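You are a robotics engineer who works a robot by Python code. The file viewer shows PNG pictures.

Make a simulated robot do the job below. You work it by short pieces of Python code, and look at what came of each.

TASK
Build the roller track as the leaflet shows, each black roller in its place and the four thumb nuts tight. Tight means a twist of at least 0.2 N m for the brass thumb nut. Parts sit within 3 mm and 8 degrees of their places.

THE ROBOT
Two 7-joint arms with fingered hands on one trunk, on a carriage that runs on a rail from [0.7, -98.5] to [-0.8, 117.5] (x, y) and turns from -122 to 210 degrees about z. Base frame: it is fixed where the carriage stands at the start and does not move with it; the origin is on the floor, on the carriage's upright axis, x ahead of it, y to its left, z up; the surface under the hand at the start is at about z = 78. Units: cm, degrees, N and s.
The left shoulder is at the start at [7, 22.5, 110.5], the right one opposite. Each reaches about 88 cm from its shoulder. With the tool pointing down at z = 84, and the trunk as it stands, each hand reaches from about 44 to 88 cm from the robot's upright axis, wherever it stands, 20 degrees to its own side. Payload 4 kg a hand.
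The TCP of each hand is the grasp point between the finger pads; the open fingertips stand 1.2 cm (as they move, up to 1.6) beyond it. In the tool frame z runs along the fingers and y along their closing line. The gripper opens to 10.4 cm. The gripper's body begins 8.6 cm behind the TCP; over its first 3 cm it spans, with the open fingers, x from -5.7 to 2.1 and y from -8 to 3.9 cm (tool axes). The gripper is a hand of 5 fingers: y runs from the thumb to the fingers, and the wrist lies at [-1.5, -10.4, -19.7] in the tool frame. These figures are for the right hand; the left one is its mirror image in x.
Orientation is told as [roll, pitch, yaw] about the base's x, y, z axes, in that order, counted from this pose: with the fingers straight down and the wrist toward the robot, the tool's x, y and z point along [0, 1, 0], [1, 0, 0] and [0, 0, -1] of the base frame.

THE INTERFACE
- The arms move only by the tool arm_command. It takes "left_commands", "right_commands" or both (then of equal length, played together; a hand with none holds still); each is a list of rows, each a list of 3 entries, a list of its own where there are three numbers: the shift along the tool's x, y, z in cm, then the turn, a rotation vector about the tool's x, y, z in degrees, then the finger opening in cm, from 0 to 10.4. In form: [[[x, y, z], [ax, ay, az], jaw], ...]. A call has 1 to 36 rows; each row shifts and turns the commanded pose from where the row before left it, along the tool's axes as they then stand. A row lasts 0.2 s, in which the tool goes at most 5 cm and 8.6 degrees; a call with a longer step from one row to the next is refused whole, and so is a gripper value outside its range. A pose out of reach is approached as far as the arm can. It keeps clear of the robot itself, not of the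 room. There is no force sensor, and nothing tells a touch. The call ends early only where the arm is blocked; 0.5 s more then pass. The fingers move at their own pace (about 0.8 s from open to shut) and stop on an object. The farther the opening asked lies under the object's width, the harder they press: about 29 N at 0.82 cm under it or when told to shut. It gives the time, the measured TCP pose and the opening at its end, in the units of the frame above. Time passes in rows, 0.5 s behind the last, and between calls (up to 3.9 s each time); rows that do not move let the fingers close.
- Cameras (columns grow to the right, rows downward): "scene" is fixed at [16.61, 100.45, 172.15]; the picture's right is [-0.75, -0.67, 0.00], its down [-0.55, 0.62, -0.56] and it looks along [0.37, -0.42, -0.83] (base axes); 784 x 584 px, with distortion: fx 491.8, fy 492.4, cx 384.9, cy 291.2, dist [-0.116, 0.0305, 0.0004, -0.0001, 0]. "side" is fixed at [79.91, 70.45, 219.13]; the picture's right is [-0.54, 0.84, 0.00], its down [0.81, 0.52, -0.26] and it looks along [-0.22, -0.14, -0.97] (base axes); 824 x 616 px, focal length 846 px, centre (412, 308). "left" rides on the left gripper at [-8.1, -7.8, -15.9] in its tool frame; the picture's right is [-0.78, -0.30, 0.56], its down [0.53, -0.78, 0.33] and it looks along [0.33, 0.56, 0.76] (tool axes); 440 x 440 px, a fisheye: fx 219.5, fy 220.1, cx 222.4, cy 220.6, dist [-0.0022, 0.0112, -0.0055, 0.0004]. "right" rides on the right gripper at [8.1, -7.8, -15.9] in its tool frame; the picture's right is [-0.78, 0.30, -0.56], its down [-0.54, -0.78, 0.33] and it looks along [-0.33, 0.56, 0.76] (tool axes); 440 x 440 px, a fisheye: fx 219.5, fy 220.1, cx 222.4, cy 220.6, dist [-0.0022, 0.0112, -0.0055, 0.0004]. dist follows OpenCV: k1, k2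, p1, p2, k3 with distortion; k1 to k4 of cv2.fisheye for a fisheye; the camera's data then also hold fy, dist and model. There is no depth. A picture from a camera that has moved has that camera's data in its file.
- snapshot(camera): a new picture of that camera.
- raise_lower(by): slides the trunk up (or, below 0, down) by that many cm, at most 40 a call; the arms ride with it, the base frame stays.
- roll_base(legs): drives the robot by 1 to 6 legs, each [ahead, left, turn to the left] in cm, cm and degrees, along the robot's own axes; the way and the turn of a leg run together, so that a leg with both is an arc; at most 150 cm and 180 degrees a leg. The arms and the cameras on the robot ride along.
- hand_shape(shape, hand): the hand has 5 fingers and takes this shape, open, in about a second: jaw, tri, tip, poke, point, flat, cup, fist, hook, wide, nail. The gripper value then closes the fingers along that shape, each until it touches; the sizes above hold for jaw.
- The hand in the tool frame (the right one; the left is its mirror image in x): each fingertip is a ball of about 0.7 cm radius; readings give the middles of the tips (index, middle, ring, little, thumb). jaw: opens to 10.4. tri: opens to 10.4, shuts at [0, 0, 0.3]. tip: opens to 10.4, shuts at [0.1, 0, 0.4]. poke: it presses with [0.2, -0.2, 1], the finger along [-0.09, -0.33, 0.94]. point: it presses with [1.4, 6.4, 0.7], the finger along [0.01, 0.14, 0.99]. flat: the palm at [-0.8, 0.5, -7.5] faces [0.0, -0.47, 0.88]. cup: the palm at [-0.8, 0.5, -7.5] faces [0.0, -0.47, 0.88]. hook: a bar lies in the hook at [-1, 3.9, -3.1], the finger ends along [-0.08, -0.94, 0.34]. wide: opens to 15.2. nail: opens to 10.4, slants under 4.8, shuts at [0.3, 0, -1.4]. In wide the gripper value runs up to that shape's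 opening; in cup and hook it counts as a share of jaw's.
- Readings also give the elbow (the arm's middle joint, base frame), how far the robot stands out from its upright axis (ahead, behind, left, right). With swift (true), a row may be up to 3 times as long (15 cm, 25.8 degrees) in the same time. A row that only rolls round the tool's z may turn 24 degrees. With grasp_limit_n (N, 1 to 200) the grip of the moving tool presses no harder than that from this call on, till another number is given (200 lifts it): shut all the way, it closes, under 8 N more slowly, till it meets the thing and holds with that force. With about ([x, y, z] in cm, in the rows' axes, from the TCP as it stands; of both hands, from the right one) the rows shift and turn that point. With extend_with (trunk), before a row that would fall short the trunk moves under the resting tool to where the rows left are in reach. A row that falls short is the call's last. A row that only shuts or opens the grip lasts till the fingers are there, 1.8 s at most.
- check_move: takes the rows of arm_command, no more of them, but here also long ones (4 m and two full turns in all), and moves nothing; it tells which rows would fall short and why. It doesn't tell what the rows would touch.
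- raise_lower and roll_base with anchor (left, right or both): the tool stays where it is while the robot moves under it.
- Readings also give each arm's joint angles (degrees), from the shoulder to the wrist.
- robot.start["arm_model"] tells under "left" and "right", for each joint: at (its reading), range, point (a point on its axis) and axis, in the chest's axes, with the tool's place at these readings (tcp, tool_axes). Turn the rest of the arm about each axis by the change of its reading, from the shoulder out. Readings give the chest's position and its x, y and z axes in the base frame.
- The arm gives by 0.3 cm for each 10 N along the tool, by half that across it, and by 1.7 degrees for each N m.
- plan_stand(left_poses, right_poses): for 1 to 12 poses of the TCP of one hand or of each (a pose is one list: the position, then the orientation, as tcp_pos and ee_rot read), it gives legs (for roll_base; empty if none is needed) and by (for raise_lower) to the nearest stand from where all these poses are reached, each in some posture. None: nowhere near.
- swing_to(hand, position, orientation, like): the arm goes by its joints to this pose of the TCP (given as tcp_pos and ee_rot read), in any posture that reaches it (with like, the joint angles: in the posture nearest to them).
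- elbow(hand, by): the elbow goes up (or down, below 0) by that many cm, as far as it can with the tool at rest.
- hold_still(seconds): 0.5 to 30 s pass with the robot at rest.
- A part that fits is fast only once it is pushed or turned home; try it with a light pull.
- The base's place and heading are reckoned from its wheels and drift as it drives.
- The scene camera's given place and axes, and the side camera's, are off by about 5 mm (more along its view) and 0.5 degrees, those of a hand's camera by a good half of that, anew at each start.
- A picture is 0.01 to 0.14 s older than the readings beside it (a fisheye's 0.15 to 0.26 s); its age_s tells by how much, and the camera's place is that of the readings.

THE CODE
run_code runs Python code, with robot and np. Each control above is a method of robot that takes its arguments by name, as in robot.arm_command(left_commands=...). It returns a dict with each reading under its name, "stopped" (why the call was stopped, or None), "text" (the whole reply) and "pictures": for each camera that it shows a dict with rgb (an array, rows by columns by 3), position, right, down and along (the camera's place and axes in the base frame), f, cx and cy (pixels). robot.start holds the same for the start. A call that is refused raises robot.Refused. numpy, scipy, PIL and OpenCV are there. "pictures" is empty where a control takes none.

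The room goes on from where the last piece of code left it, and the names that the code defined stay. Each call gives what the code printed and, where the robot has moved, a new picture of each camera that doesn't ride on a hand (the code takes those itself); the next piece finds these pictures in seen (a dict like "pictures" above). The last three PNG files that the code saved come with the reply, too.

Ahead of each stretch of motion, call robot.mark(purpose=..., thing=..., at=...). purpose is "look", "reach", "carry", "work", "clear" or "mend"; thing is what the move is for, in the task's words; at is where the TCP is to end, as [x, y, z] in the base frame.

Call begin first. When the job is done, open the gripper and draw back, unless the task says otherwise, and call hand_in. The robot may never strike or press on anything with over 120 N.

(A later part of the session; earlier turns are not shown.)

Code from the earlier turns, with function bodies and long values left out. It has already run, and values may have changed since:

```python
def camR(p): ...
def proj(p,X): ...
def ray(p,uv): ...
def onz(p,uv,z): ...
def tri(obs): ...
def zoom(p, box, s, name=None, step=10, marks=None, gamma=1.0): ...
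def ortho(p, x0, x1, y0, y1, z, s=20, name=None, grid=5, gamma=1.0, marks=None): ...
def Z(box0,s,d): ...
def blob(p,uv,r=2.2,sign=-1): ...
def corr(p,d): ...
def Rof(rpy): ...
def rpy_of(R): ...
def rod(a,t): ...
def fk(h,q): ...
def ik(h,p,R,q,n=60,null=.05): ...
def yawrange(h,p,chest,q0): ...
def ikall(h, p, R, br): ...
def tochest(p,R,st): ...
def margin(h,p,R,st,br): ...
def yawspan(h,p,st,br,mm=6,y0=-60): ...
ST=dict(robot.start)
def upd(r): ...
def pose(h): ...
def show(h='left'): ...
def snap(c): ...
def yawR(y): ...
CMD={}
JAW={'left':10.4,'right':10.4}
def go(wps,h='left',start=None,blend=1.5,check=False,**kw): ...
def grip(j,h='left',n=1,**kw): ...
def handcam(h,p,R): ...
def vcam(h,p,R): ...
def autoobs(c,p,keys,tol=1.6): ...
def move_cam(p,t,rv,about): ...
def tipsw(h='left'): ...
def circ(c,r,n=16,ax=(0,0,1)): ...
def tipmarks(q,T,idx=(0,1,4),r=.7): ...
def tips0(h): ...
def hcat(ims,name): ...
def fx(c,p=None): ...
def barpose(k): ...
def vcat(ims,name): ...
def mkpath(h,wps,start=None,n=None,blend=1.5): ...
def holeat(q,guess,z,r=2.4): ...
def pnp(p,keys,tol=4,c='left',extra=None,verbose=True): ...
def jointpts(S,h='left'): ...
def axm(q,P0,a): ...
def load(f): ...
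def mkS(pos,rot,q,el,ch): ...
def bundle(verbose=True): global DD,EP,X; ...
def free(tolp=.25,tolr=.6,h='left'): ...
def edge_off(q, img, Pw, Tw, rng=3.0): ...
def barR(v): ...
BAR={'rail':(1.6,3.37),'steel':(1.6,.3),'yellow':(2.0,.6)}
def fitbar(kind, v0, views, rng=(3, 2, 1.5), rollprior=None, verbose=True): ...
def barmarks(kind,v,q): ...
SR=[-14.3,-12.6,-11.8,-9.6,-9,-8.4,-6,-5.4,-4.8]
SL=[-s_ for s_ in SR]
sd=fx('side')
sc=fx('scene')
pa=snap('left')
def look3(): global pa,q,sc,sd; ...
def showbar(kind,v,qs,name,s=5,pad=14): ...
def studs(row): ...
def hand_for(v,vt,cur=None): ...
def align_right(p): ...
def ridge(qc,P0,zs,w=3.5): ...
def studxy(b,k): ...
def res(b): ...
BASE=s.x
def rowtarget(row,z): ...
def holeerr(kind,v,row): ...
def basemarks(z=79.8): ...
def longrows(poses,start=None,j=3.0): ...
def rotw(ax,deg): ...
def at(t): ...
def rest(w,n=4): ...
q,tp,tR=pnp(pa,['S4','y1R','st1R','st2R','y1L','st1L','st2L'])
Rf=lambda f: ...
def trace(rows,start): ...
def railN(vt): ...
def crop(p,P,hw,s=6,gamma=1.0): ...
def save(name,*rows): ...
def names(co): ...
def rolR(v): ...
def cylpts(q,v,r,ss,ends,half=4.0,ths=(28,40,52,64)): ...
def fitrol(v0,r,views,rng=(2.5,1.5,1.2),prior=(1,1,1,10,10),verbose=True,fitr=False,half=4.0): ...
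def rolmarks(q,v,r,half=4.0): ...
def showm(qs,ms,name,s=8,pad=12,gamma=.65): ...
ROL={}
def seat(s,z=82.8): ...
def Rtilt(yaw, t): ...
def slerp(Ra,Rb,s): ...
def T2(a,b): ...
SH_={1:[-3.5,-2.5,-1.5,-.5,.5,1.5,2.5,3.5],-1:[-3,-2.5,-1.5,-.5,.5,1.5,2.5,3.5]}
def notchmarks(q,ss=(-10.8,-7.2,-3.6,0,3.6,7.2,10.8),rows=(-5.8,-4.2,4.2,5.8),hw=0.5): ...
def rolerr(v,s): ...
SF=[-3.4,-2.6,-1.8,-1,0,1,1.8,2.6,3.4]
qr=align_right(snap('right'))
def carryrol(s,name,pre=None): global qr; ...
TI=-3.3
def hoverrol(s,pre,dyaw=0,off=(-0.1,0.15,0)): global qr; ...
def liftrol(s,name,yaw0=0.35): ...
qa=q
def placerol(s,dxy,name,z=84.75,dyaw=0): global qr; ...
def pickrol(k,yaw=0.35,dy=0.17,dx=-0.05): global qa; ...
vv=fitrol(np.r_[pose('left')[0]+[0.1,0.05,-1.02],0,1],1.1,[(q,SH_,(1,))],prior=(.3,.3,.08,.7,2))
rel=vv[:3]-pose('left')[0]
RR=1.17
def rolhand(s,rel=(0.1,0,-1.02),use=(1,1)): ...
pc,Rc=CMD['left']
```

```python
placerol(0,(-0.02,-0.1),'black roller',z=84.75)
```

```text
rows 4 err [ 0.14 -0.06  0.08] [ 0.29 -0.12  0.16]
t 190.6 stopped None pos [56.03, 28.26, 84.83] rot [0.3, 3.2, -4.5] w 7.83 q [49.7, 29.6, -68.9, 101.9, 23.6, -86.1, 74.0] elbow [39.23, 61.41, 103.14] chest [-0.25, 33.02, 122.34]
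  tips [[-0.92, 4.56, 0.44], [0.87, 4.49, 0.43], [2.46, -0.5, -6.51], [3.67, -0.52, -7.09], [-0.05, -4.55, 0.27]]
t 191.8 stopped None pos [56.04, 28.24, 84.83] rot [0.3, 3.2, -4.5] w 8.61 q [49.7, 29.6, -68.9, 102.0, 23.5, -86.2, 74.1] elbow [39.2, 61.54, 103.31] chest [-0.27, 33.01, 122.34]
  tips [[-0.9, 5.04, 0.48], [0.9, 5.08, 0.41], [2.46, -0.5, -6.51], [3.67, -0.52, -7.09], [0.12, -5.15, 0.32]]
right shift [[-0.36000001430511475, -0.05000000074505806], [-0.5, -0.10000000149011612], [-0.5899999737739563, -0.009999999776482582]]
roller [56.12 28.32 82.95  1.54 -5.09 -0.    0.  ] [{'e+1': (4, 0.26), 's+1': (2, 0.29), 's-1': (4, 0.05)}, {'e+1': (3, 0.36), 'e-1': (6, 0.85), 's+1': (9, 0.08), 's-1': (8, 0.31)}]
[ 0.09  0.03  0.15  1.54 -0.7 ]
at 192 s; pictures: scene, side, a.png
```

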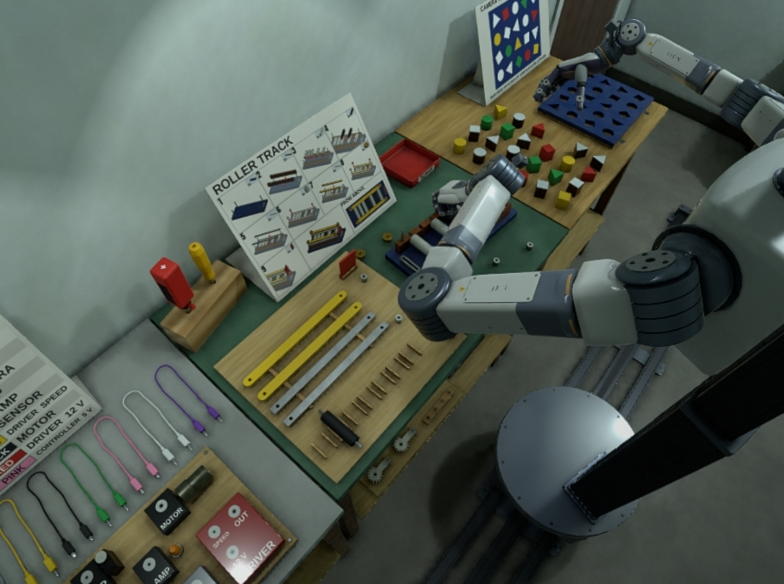

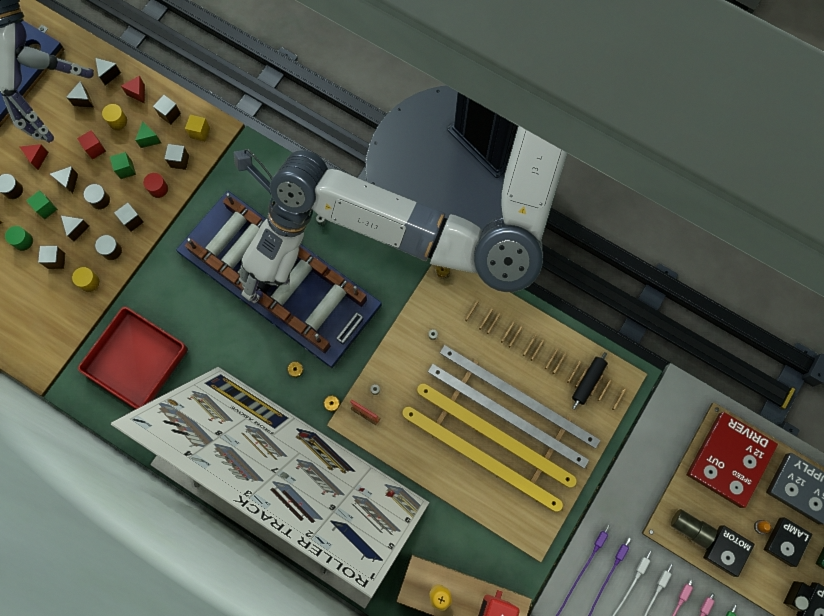

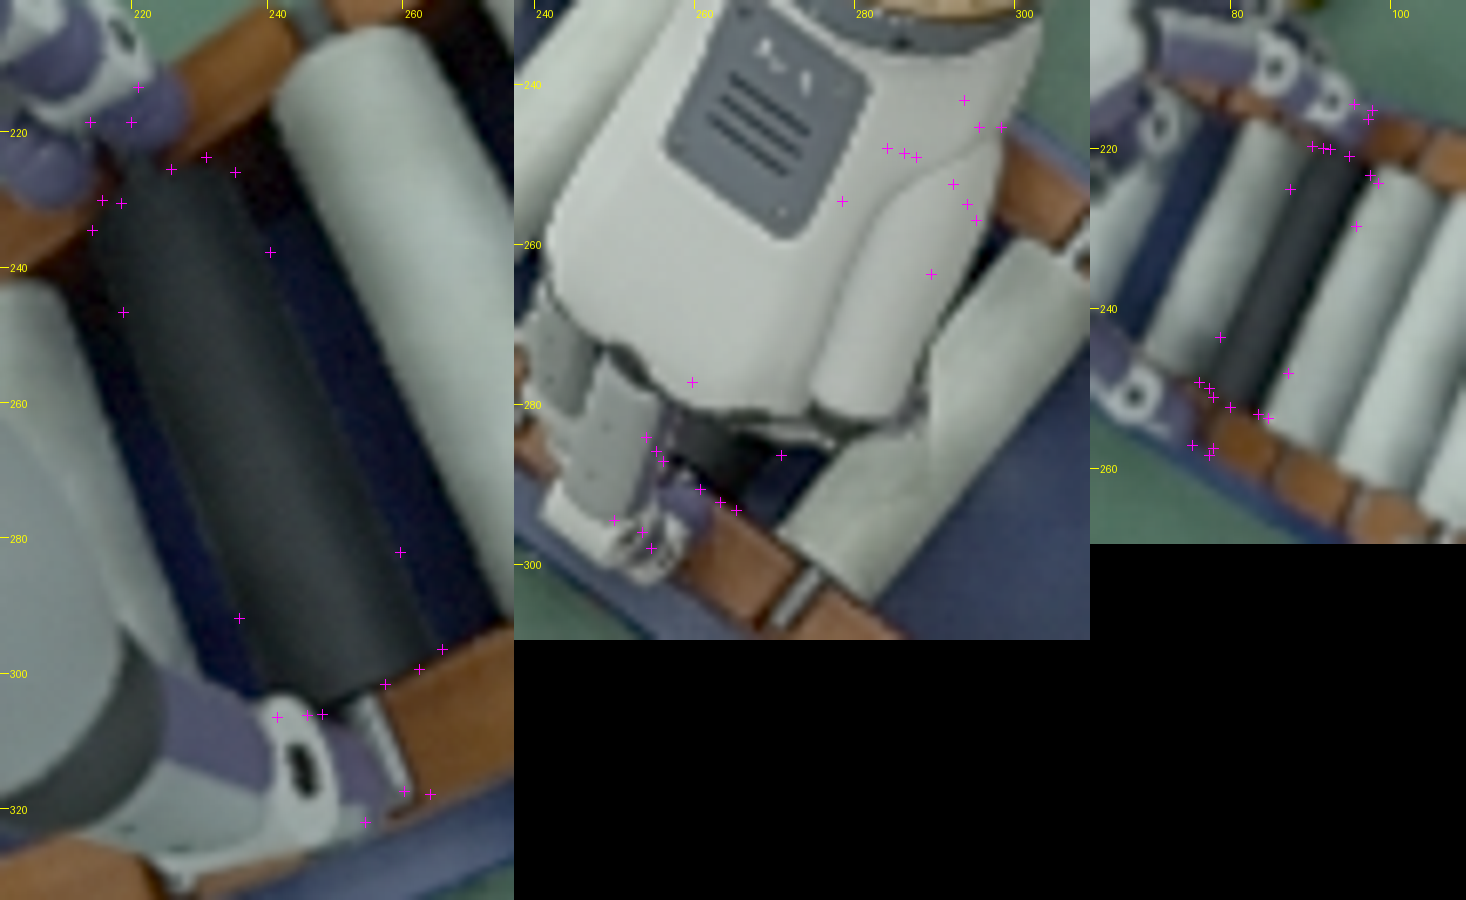

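```python
vd=pickrol('b2',dy=0.17,dx=0.0)
if pose('left')[0][2]<80.9 and abs(pose('left')[0][1]-82.55)<0.25:
    pc,Rc=CMD['left']; robot.mark(purpose='carry',thing='black roller',at=seat(7.2,84.85).round(1).tolist())
    go([(pc+[0,0,0.4],Rc,None,0.15),(pc+[0,0,2.4],Rc,None,1.2)],start=CMD['left'])
    look3()
    vv=fitrol(np.r_[pose('left')[0]+[0.1,0.05,-1.02],0,1],1.17,[(q,SH_,(1,))],prior=(.3,.3,.05,.5,2),fitr=True); rel=vv[:3]-pose('left')[0]; print('rel',rel)
    hcat([zoom(c_,(170,180,290,340),5,step=20,marks=None,gamma=.6) for c_ in (qa,q)],'b.png')
    if ST['left_grip_width']>7.4 and abs(rel[1])<0.3:
        pc,Rc=CMD['left']
        v_=hoverrol(7.2,[(pc+[2,-5,6],Rc,None,4),([55.5,47,90.8],Rtilt(-4,TI),None,4.6)],dyaw=vv[4]-0.4,off=(-0.12,0.1,0))
```

```text
rows 21 err [-0.07 -0.24  0.21] [-0.1  -0.1  -0.24]
t 196.4 stopped None pos [42.93, 82.48, 80.79] rot [-0.1, 3.2, 0.1] w 8.77 q [47.9, 105.7, -103.2, 104.8, 12.5, -8.1, 86.5] elbow [15.35, 86.75, 127.16] chest [-0.21, 32.91, 122.6]
  tips [[-0.89, 5.07, 0.41], [0.88, 5.27, 0.46], [2.58, -0.71, -5.52], [3.54, -1.0, -6.19], [-0.01, -5.21, 0.34]]
t 197.1 stopped None pos [42.97, 82.51, 80.82] rot [-0.1, 3.2, 0.2] w 8.18 q [47.4, 105.7, -102.7, 104.8, 12.8, -8.1, 86.4] elbow [15.35, 86.75, 127.16] chest [-0.19, 32.92, 122.6]
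  tips [[-0.92, 4.61, 0.34], [0.87, 4.7, 0.43], [2.58, -0.71, -5.52], [3.54, -1.0, -6.19], [-0.03, -4.86, 0.33]]
[[47.56 81.61 80.22]
 [47.64 83.4  80.13]
 [38.1  82.46 80.76]]
roller [43.15 82.64 79.76 -0.02  0.98 -0.    0.  ] [{'e+1': (8, 0.33), 's+1': (8, 0.08), 's-1': (5, 0.37)}]
rel [ 0.18  0.13 -1.06]
rows 6 err [-0.01 -0.25 -0.03] [-0.1  -0.1  -0.14]
t 198.7 stopped None pos [42.99, 82.47, 82.95] rot [-0.1, 3.2, 0.2] w 7.83 q [39.6, 108.6, -94.6, 107.5, 17.3, -7.7, 83.9] elbow [15.41, 86.21, 129.46] chest [-0.19, 32.95, 122.6]
  tips [[-0.89, 4.69, 0.37], [0.95, 4.63, 0.46], [2.51, -0.58, -6.53], [3.68, -0.59, -7.01], [-0.01, -4.58, 0.27]]
roller [43.2  82.55 81.93 -0.03  1.52  0.    0.01] [{'e+1': (7, 0.2), 's+1': (8, 0.09), 's-1': (5, 0.09)}]
rel [ 0.21  0.08 -1.02]
rows 16 err [-0.07  0.03  0.04] [-0.21 -0.08  0.21]
t 202.1 stopped None pos [56.39, 35.61, 85.74] rot [-0.2, 3.2, -5.3] w 7.79 q [38.8, 38.1, -54.8, 109.1, 22.9, -84.6, 63.8] elbow [35.14, 67.36, 101.79] chest [-0.19, 32.95, 122.6]
  tips [[-0.89, 4.69, 0.37], [0.95, 4.63, 0.46], [2.52, -0.45, -6.5], [3.64, -0.57, -7.07], [-0.01, -4.58, 0.27]]
right shift [[-0.3700000047683716, -0.029999999329447746], [-0.5899999737739563, -0.029999999329447746], [-0.6700000166893005, 0.10999999940395355]]
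roller [56.57 35.7  84.54  0.14 -4.19  0.03  0.17] [{'e+1': (8, 0.27), 's+1': (4, 0.1), 's-1': (8, 0.13)}, {'e+1': (8, 0.15), 'e-1': (8, 0.09), 's-1': (9, 0.06)}]
err [-0.03  0.22  1.74  0.14  0.2 ] rel [ 0.18  0.09 -1.2 ]
at 202 s; pictures: scene, side, b.png, a.png
```

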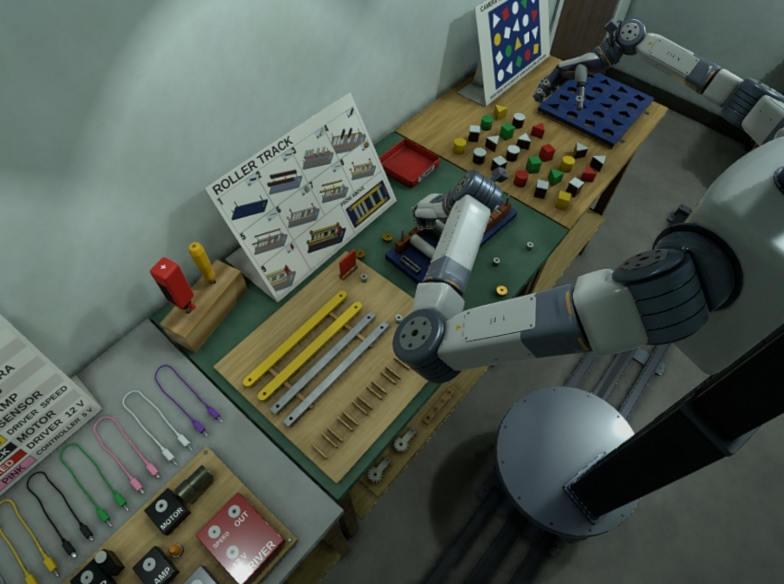

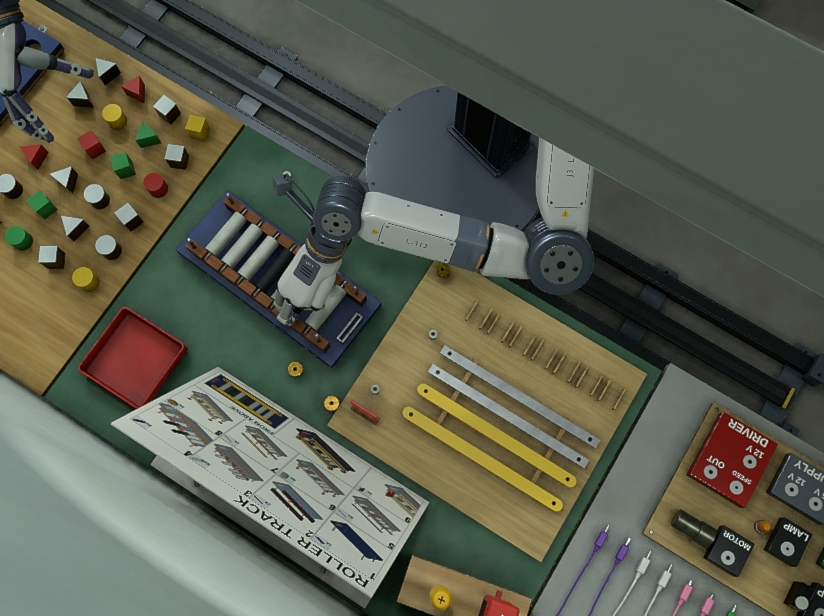

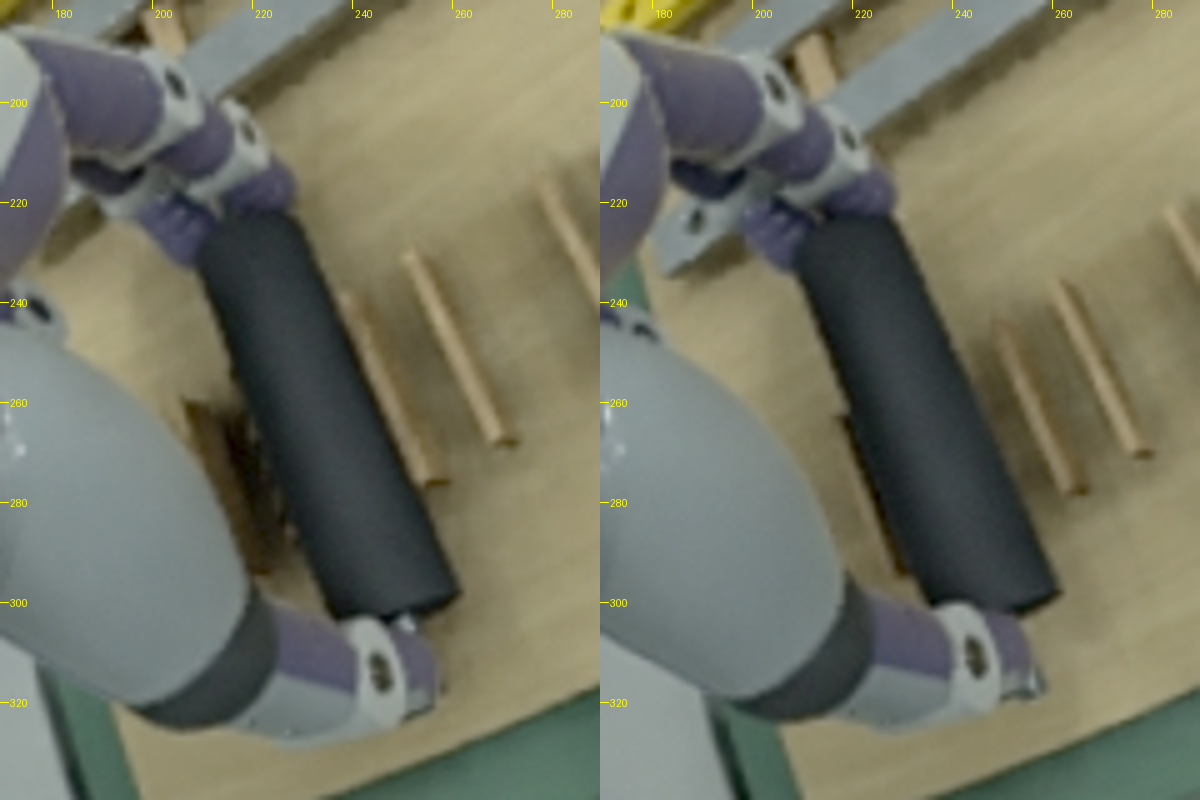

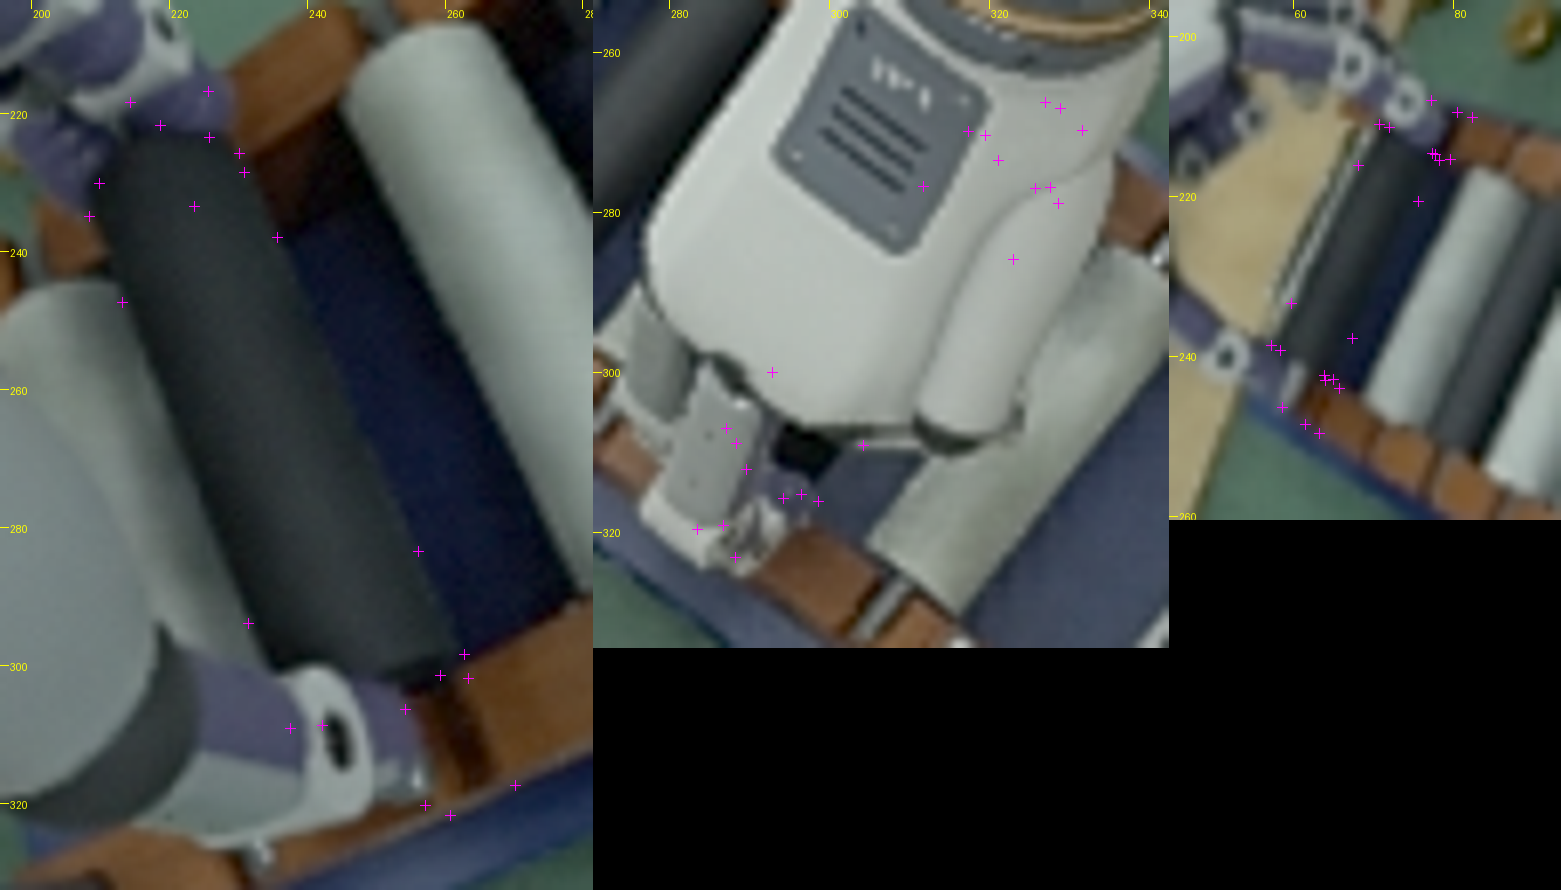

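```python
placerol(7.2,(0.0,-0.07),'black roller',z=84.75)
print(BAR); print(SR,SL)
BP={}
for k,kind in [('st1','steel'),('st2','steel'),('y1','yellow'),('y2','yellow')]:
    x0={'st1':51.53,'st2':55.33,'y1':59.14,'y2':63.72}[k]; z0=79.72 if kind=='steel' else 80.0
    BP[k]=fitbar(kind,[x0,73.9,z0,0,0,0.4],[(sd,(1,-1),[]),(sc,(1,-1),[])],rollprior=.1)
ortho(sd,46,68,56,92,79.7,s=40,name='b.png',grid=2)
```

```text
rows 4 err [ 0.06 -0.14  0.07] [-0.22 -0.18  0.21]
t 203.4 stopped None pos [56.52, 35.37, 84.82] rot [-0.2, 3.1, -5.3] w 7.76 q [39.1, 38.2, -56.3, 108.3, 22.6, -83.4, 64.7] elbow [35.18, 67.09, 101.48] chest [-0.24, 33.1, 122.5]
  tips [[-0.89, 4.69, 0.37], [0.95, 4.63, 0.46], [2.52, -0.45, -6.5], [3.64, -0.57, -7.07], [-0.01, -4.58, 0.27]]
t 204.3 stopped None pos [56.52, 35.37, 84.84] rot [-0.2, 3.1, -5.3] w 8.65 q [39.1, 38.2, -56.3, 108.3, 22.6, -83.4, 64.7] elbow [35.04, 67.31, 101.95] chest [-0.23, 33.09, 122.5]
  tips [[-0.91, 4.94, 0.52], [0.88, 5.1, 0.36], [2.45, -0.59, -6.47], [3.64, -0.57, -7.07], [0.03, -5.12, 0.26]]
right shift [[-0.3400000035762787, -0.03999999910593033], [-0.5299999713897705, -0.10999999940395355], [-0.6399999856948853, 0.009999999776482582]]
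roller [56.39 35.29 83.43 -0.09 -3.97  0.    0.  ] [{'e+1': (3, 0.13), 's+1': (4, 0.18)}, {'e+1': (3, 0.31), 'e-1': (7, 0.2), 's+1': (9, 0.05), 's-1': (1, 0.37)}]
[-0.18 -0.21  0.63 -0.09  0.42]
{'rail': (1.6, 3.37), 'steel': (1.6, 0.3), 'yellow': (2.0, 0.6)}
[-14.3, -12.6, -11.8, -9.6, -9, -8.4, -6, -5.4, -4.8] [14.3, 12.6, 11.8, 9.6, 9, 8.4, 6, 5.4, 4.8]
bar [51.56 73.9  79.74  0.    0.02  0.38] holes res [[0.0, 0.0], [-0.0, 0.0], [0.0, 0.0], [0.0, -0.0]] edges []
bar [55.36 73.93 79.76 -0.    0.01  0.36] holes res [[-0.0, -0.0], [0.0, 0.0], [0.0, -0.0], [0.0, -0.0]] edges []
bar [59.16 73.95 80.02 -0.    0.02  0.38] holes res [[0.0, 0.0], [-0.0, 0.0], [-0.0, 0.0], [0.0, -0.0]] edges []
bar [63.69 73.95 80.02  0.    0.09  0.56] holes res [[-0.0, -0.0], [0.0, 0.0], [-0.0, 0.0], [0.0, -0.0]] edges []
at 204 s; pictures: scene, side, a.png, b.png
```

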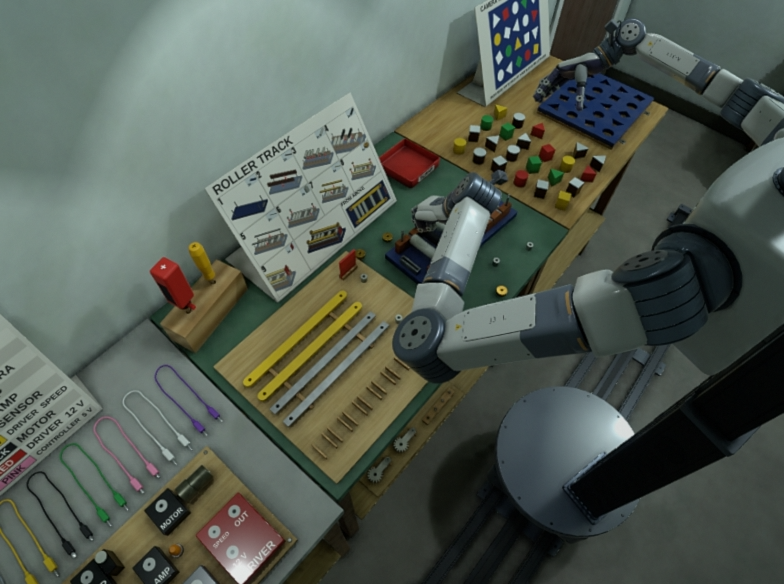

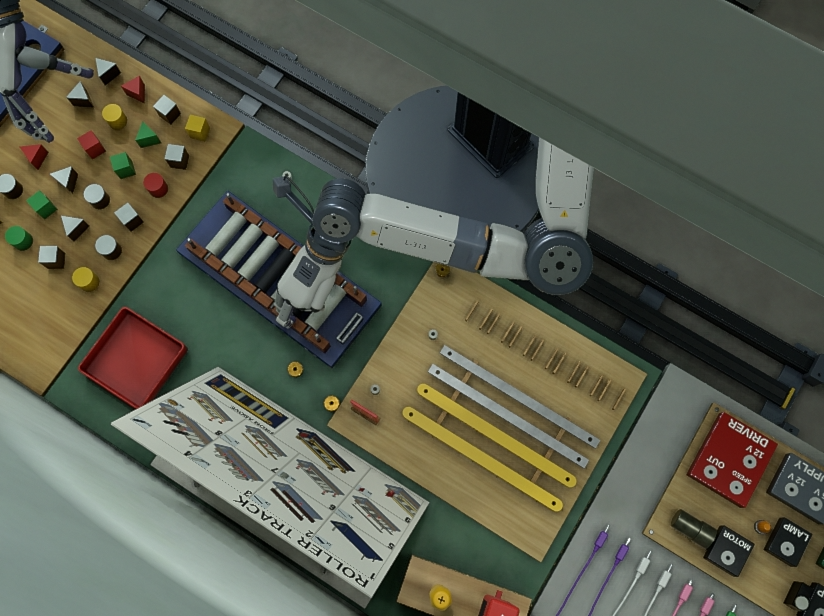

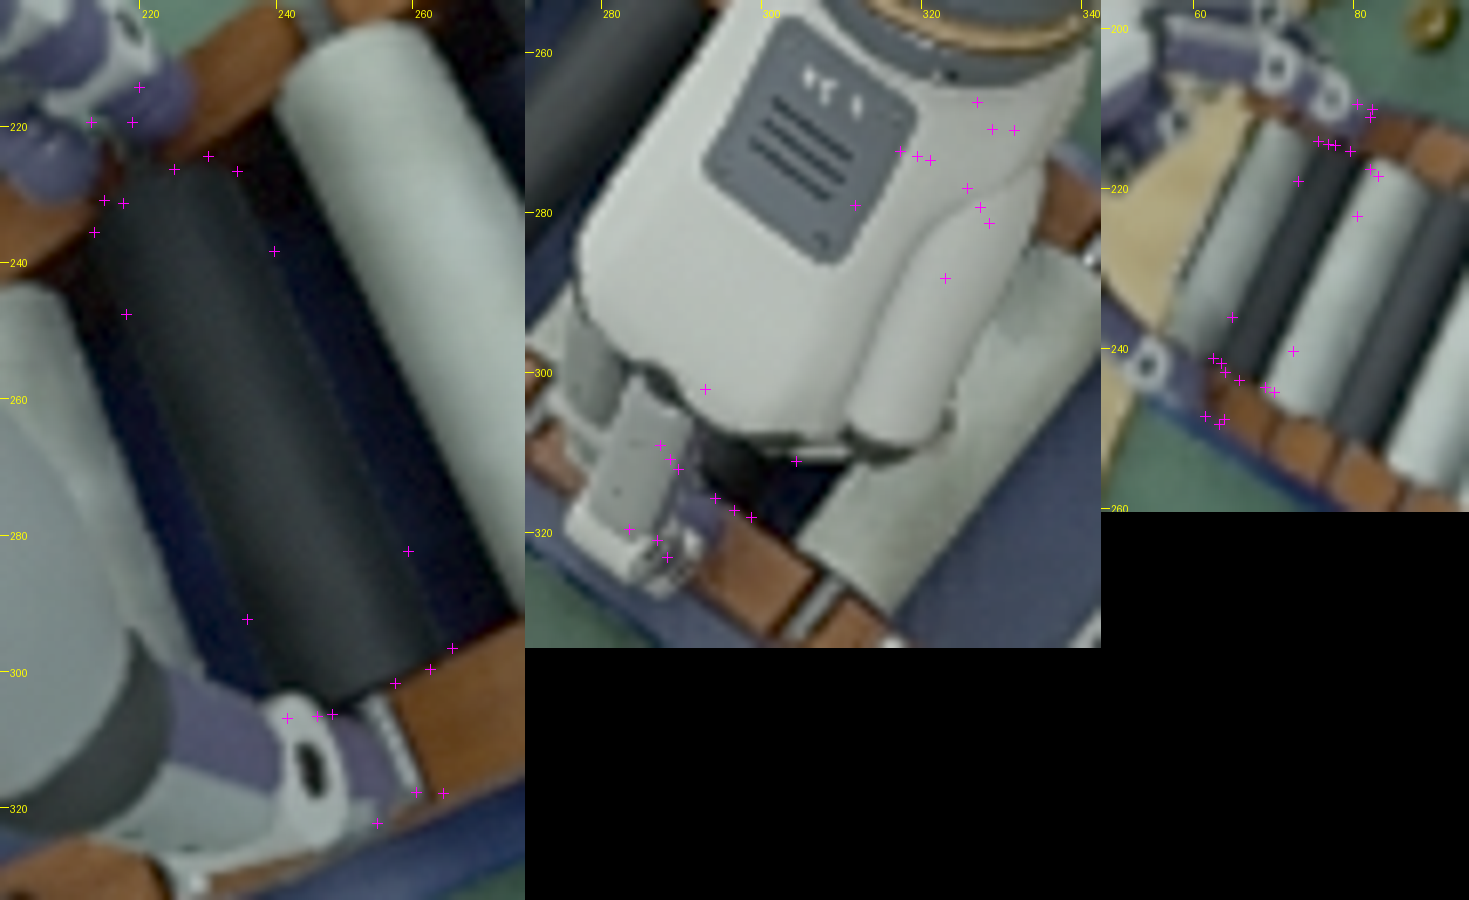

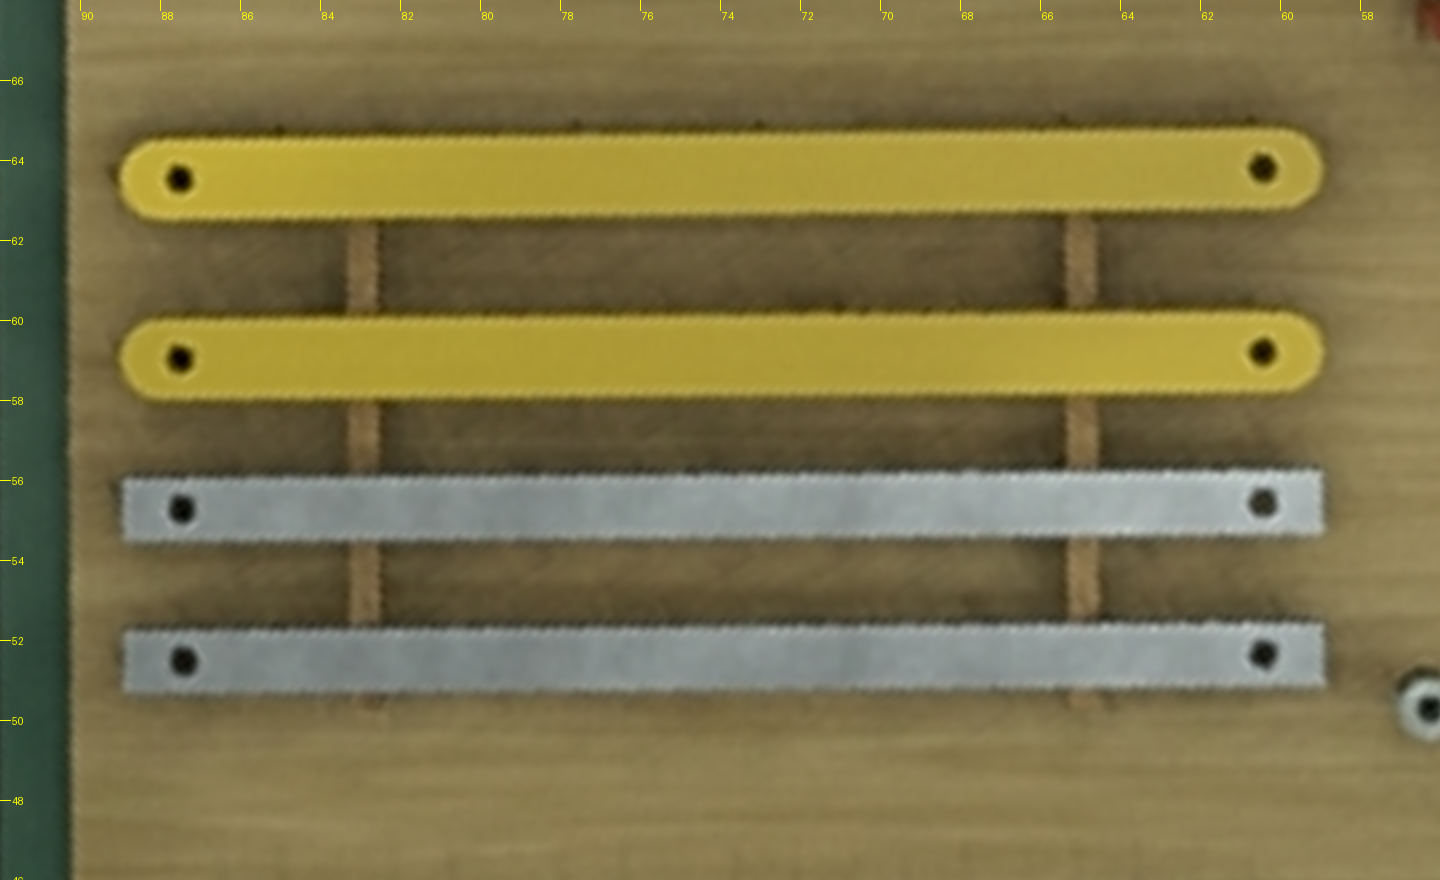

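```python
b=BP['st1']; Rg=yawR(b[5]); robot.mark(purpose='reach',thing='steel strip',at=[round(b[0],1),round(b[1],1),79.9])
pc,Rc=CMD['left']
go([(pc+[0,0,2.0],Rc,None,2.0),(pc+[0,1,5.2],Rc,None,2.8),([55,47,90.3],Rg,None,4.6),([b[0],b[1],86],Rg,None,4.5)],start=CMD['left'])
upd(robot.hand_shape(shape='tip',hand='left')); JAW['left']=10.4
w=([b[0],b[1]+0.15,81.8],Rg,2.3,1.2)
go([w]+rest(w,6),start=CMD['left'])
look3(); print(tipsw()[[0,4]].round(2))
for s_ in (-10.8,-7.2,-3.6,0,3.6,7.2,10.8):
    print(s_,rolerr(fitrol(np.r_[seat(s_),0,BASE[2]],1.2,[(sd,SF,()),(sc,SF,())],prior=(.05,.3,.3,2,2),verbose=False),s_))
q2,tcp,Rm=pnp(pa,['st1R','st2R','y1R','S3','S4'])
zoom(q2,(130,130,400,340),4.5,'b.png',step=50,marks=np.vstack([barmarks('steel',b,q2),proj(q,tipsw()[[0,4]])]))
hcat([ortho(c_,48,64,11,47,83.2,s=24,grid=0) for c_ in (sd,sc)],'a.png')
```

```text
rows 13 err [-0.01  0.05 -0.13] [-0.    0.1  -0.08]
t 207.5 stopped None pos [51.55, 73.95, 85.87] rot [0.0, 0.1, 0.3] w 8.72 q [11.1, 103.0, -55.3, 112.2, 28.4, -21.9, 81.5] elbow [21.07, 85.38, 128.72] chest [-0.23, 33.08, 122.45]
  tips [[-0.91, 5.09, 0.41], [0.8, 5.19, 0.43], [2.57, -0.68, -5.51], [3.61, -0.85, -6.11], [0.08, -5.15, 0.33]]
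rows 7 err [ 0.01 -0.28  0.13] [-0.    0.2  -0.08]
t 210.3 stopped None pos [51.57, 73.77, 81.93] rot [0.0, 0.2, 0.3] w 2.26 q [12.3, 96.8, -58.8, 108.3, 21.0, -22.6, 85.0] elbow [21.65, 85.52, 124.97] chest [-0.22, 33.1, 122.45]
  tips [[-0.03, 1.73, 0.45], [0.77, -0.39, -4.73], [2.57, -0.68, -5.51], [3.61, -0.85, -6.11], [-0.02, -2.01, 0.34]]
[[53.3  73.75 81.47]
 [49.56 73.74 81.6 ]]
-10.8 [ 0.   -0.02  0.09 -0.19  0.32]
-7.2 [ 0.01 -0.08  0.04 -0.09  0.38]
-3.6 [ 0.   -0.05  0.15  0.38  0.34]
0 [-0.01  0.18 -0.27 -0.6   0.63]
3.6 [ 0.   -0.07  0.15  0.41  0.43]
7.2 [-0.01  0.09 -0.77 -0.16  0.36]
10.8 [-0.    0.    0.15  0.02  0.27]
pnp ['st1R', 'st2R', 'y1R', 'S3', 'S4'] d [-0.05 -0.22 -0.08  0.04  0.04 -0.01] res [0.1  0.13 0.26 0.06 0.02] tcp [51.52 73.55 81.85]
at 210 s; pictures: scene, side, b.png, a.png
```

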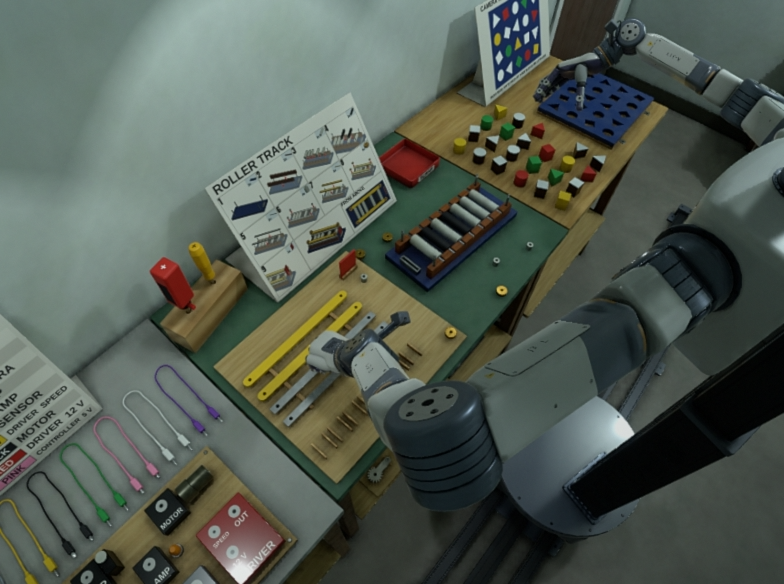

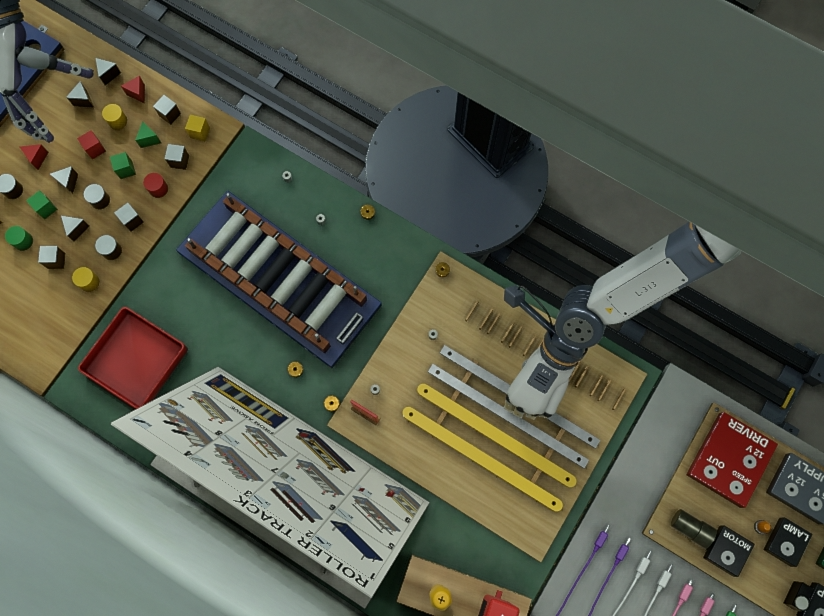

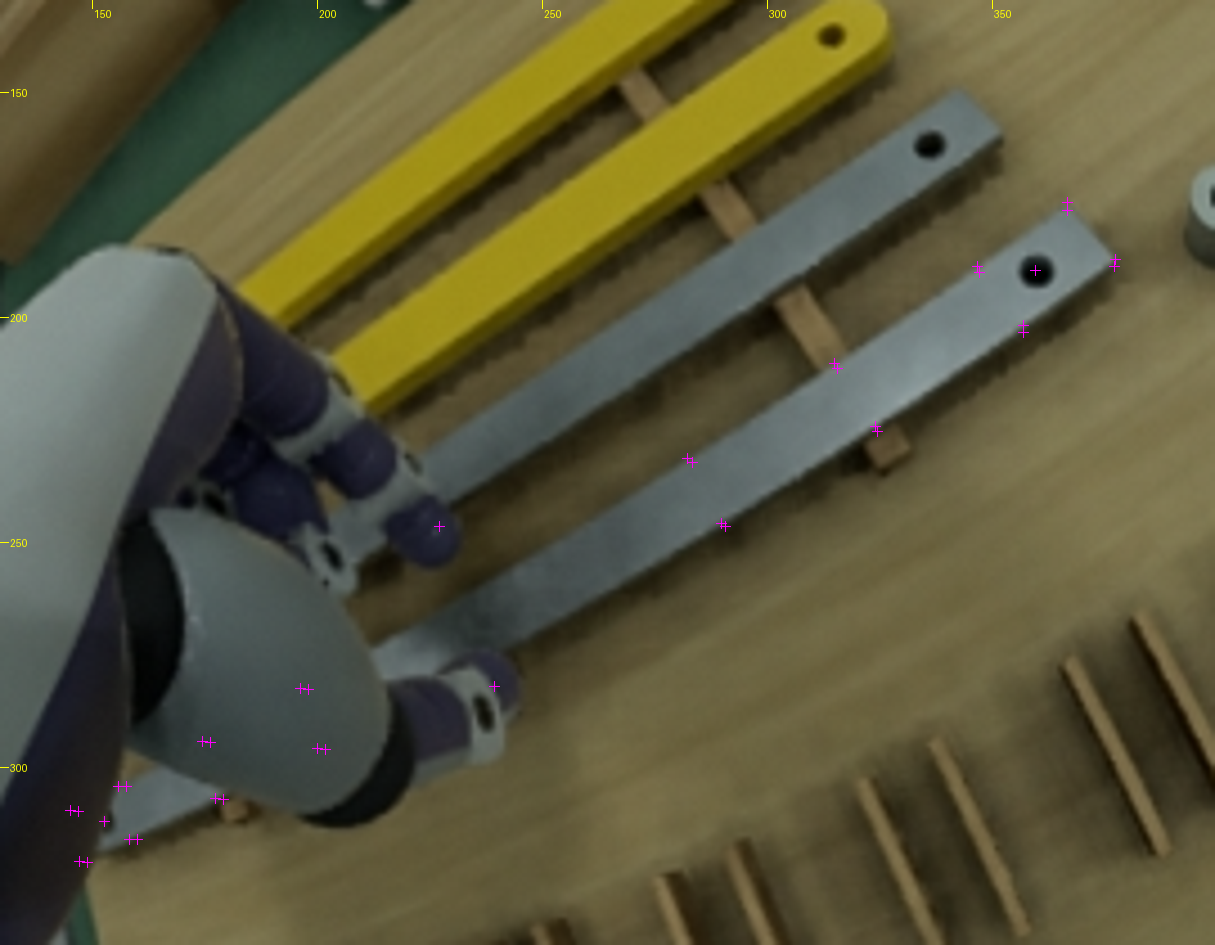

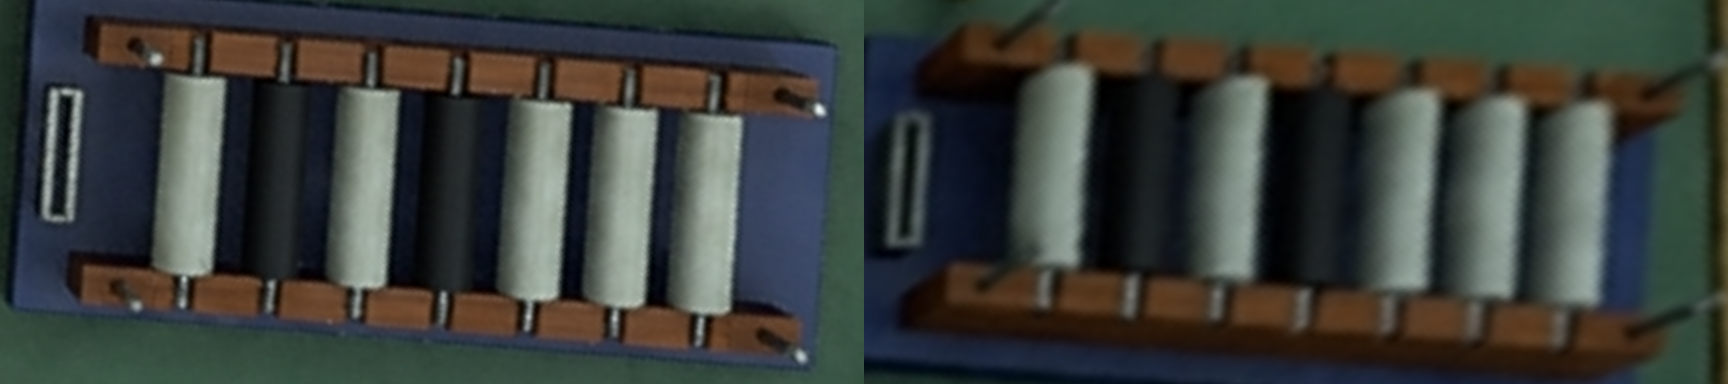

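```python
pc,Rc=CMD['left']; p1_=pc+[0.12,0.28,0]
go([(p1_+[0,0,-0.6],Rc,None,0.5),(p1_+[0,0,-1.95],Rc,None,0.6)],start=CMD['left'])
look3(); q2,tcp,Rm=pnp(pa,['st1R','st2R','y1R','S3','S4'])
print((tcp+np.array(ST['left_fingertips'])[[0,4]]@Rm.T).round(2))
zoom(q2,(180,200,300,320),7,'b.png',step=20,gamma=.7,marks=np.vstack([barmarks('steel',b,q2),proj(q,tipsw()[[0,4]])]))
```

```text
rows 6 err [-0.1  -0.09  0.06] [ 0.1   0.1  -0.08]
t 211.8 stopped None pos [51.58, 74.24, 79.91] rot [0.1, 0.1, 0.3] w 2.27 q [12.2, 94.0, -59.8, 105.4, 18.2, -21.8, 86.3] elbow [21.86, 85.62, 123.12] chest [-0.22, 33.09, 122.45]
  tips [[-0.02, 1.77, 0.35], [0.92, -0.39, -4.72], [2.57, -0.68, -5.51], [3.61, -0.85, -6.11], [-0.01, -1.84, 0.26]]
pnp ['st1R', 'st2R', 'y1R', 'S3', 'S4'] d [-0.03 -0.18  0.08 -0.03 -0.   -0.02] res [0.11 0.09 0.17 0.1  0.04] tcp [51.55 74.06 79.99]
[[53.32 74.05 79.63]
 [49.71 74.04 79.73]]
at 212 s; pictures: scene, side, b.png
```

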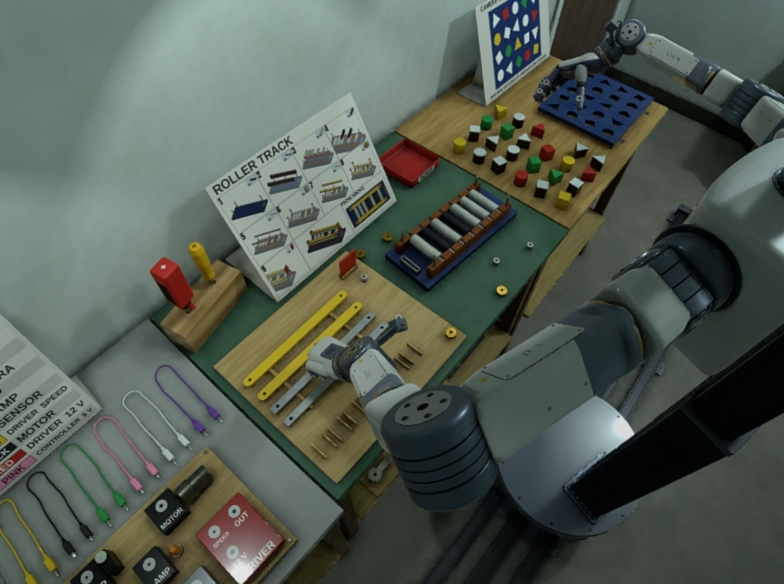

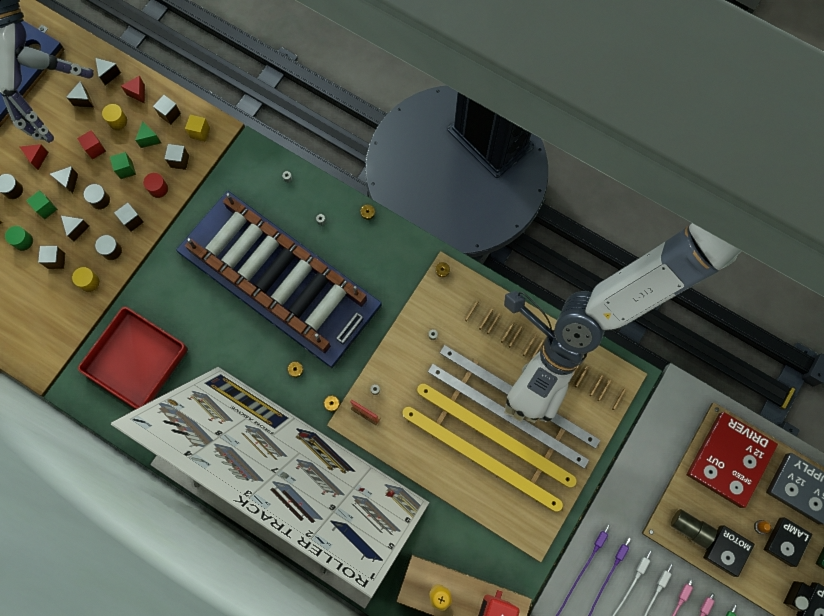

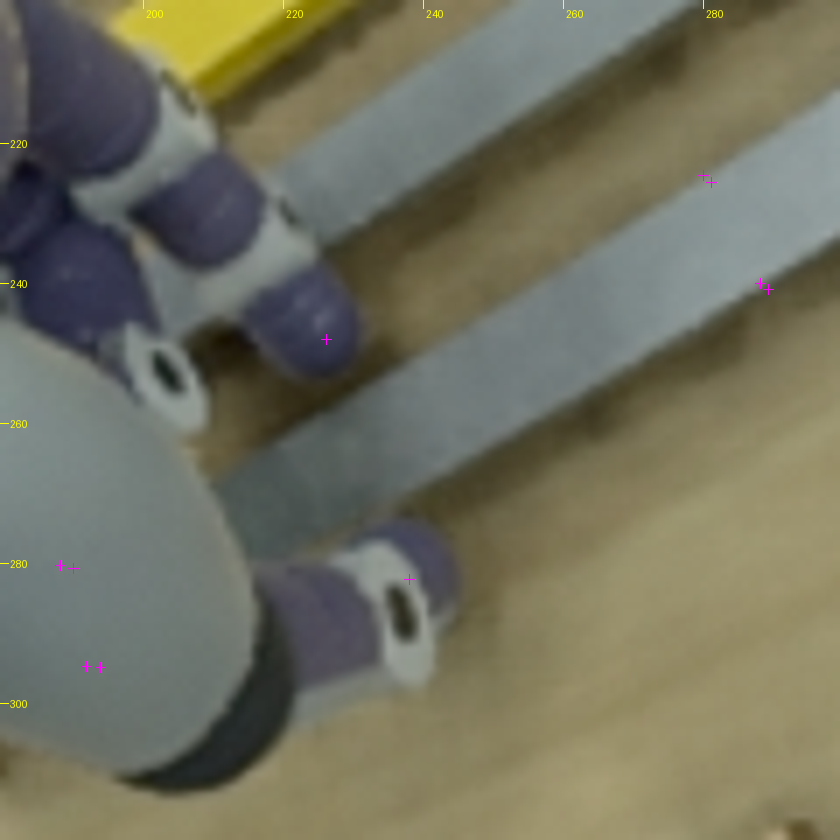

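```python
pc,Rc=CMD['left']; p1_=pc+[0.0,-0.12,-0.14]
go([(p1_,Rc,None,0.5)],start=CMD['left'])
grip(0,n=2,grasp_limit_n=15)
look3(); q2,tcp,Rm=pnp(pa,['st2R','y1R','S3','S4']); print((tcp+np.array(ST['left_fingertips'])[[0,4]]@Rm.T).round(2))
robot.mark(purpose='carry',thing='steel strip',at=[61.0,27.9,85.4])
go([(p1_+[0,0,0.5],Rc,None,0.3),(p1_+[0,0,2.0],Rc,None,0.8)],start=CMD['left'])
look3(); q2,tcp,Rm=pnp(pa,['st2R','y1R','S3','S4'])
vb=fitbar('steel',b+[0,0,2,0,0,0],[(sd,(1,-1),[]),(sc,(1,-1),[]),(q2,(-1,),[-14,-12,-10,-8,-6,-4,-2.5])],rollprior=10); print('rel',vb[:3]-tcp)
showbar('steel',vb,[sd,q2],'b.png')
```

```text
rows 2 err [ 0.02 -0.17  0.11] [-0.    0.1  -0.08]
t 212.2 stopped None pos [51.7, 74.04, 79.82] rot [0.0, 0.1, 0.3] w 2.27 q [12.2, 93.8, -59.8, 105.4, 18.0, -22.0, 86.4] elbow [22.06, 85.56, 123.3] chest [-0.23, 33.09, 122.45]
  tips [[-0.02, 1.77, 0.35], [0.92, -0.39, -4.72], [2.57, -0.68, -5.51], [3.61, -0.85, -6.11], [-0.01, -1.84, 0.26]]
t 213.7 stopped None pos [51.7, 74.0, 79.81] rot [0.0, 0.1, 0.3] w 1.03 q [12.2, 93.7, -59.9, 105.4, 17.7, -22.0, 86.7] elbow [22.0, 85.54, 122.76] chest [-0.25, 33.07, 122.45]
  tips [[-0.13, 1.18, 0.35], [0.92, -0.31, -5.24], [2.48, -0.76, -6.31], [3.65, -0.72, -6.66], [0.0, -1.28, 0.33]]
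pnp ['st2R', 'y1R', 'S3', 'S4'] d [ 0.04 -0.06 -0.02  0.    0.01  0.04] res [0.19 0.14 0.05 0.04] tcp [51.74 73.94 79.79]
[[52.92 73.82 79.44]
 [50.46 73.93 79.47]]
rows 6 err [-0.1  -0.04  0.08] [ 0.1   0.2  -0.08]
t 215.3 stopped None pos [51.58, 74.17, 81.79] rot [0.1, 0.2, 0.3] w 1.02 q [12.2, 96.7, -58.8, 107.7, 21.3, -22.1, 84.6] elbow [21.5, 85.45, 125.08] chest [-0.22, 33.09, 122.45]
  tips [[-0.13, 1.18, 0.35], [0.75, -0.3, -6.02], [2.43, -0.53, -6.49], [3.69, -0.51, -7.11], [0.0, -1.28, 0.33]]
pnp ['st2R', 'y1R', 'S3', 'S4'] d [ 0.   -0.16 -0.14  0.03  0.04  0.01] res [0.1  0.12 0.09 0.02] tcp [51.58 74.01 81.65]
bar [51.68 73.89 81.86 15.53  1.06 -0.39] holes res [[-0.1, -0.1], [0.0, -0.3], [-0.0, 0.1], [-0.1, 0.3], [0.0, 0.0]] edges [(7, 0.09), (7, 0.04)]
rel [ 0.09 -0.12  0.2 ]
at 215 s; pictures: scene, side, b.png
```

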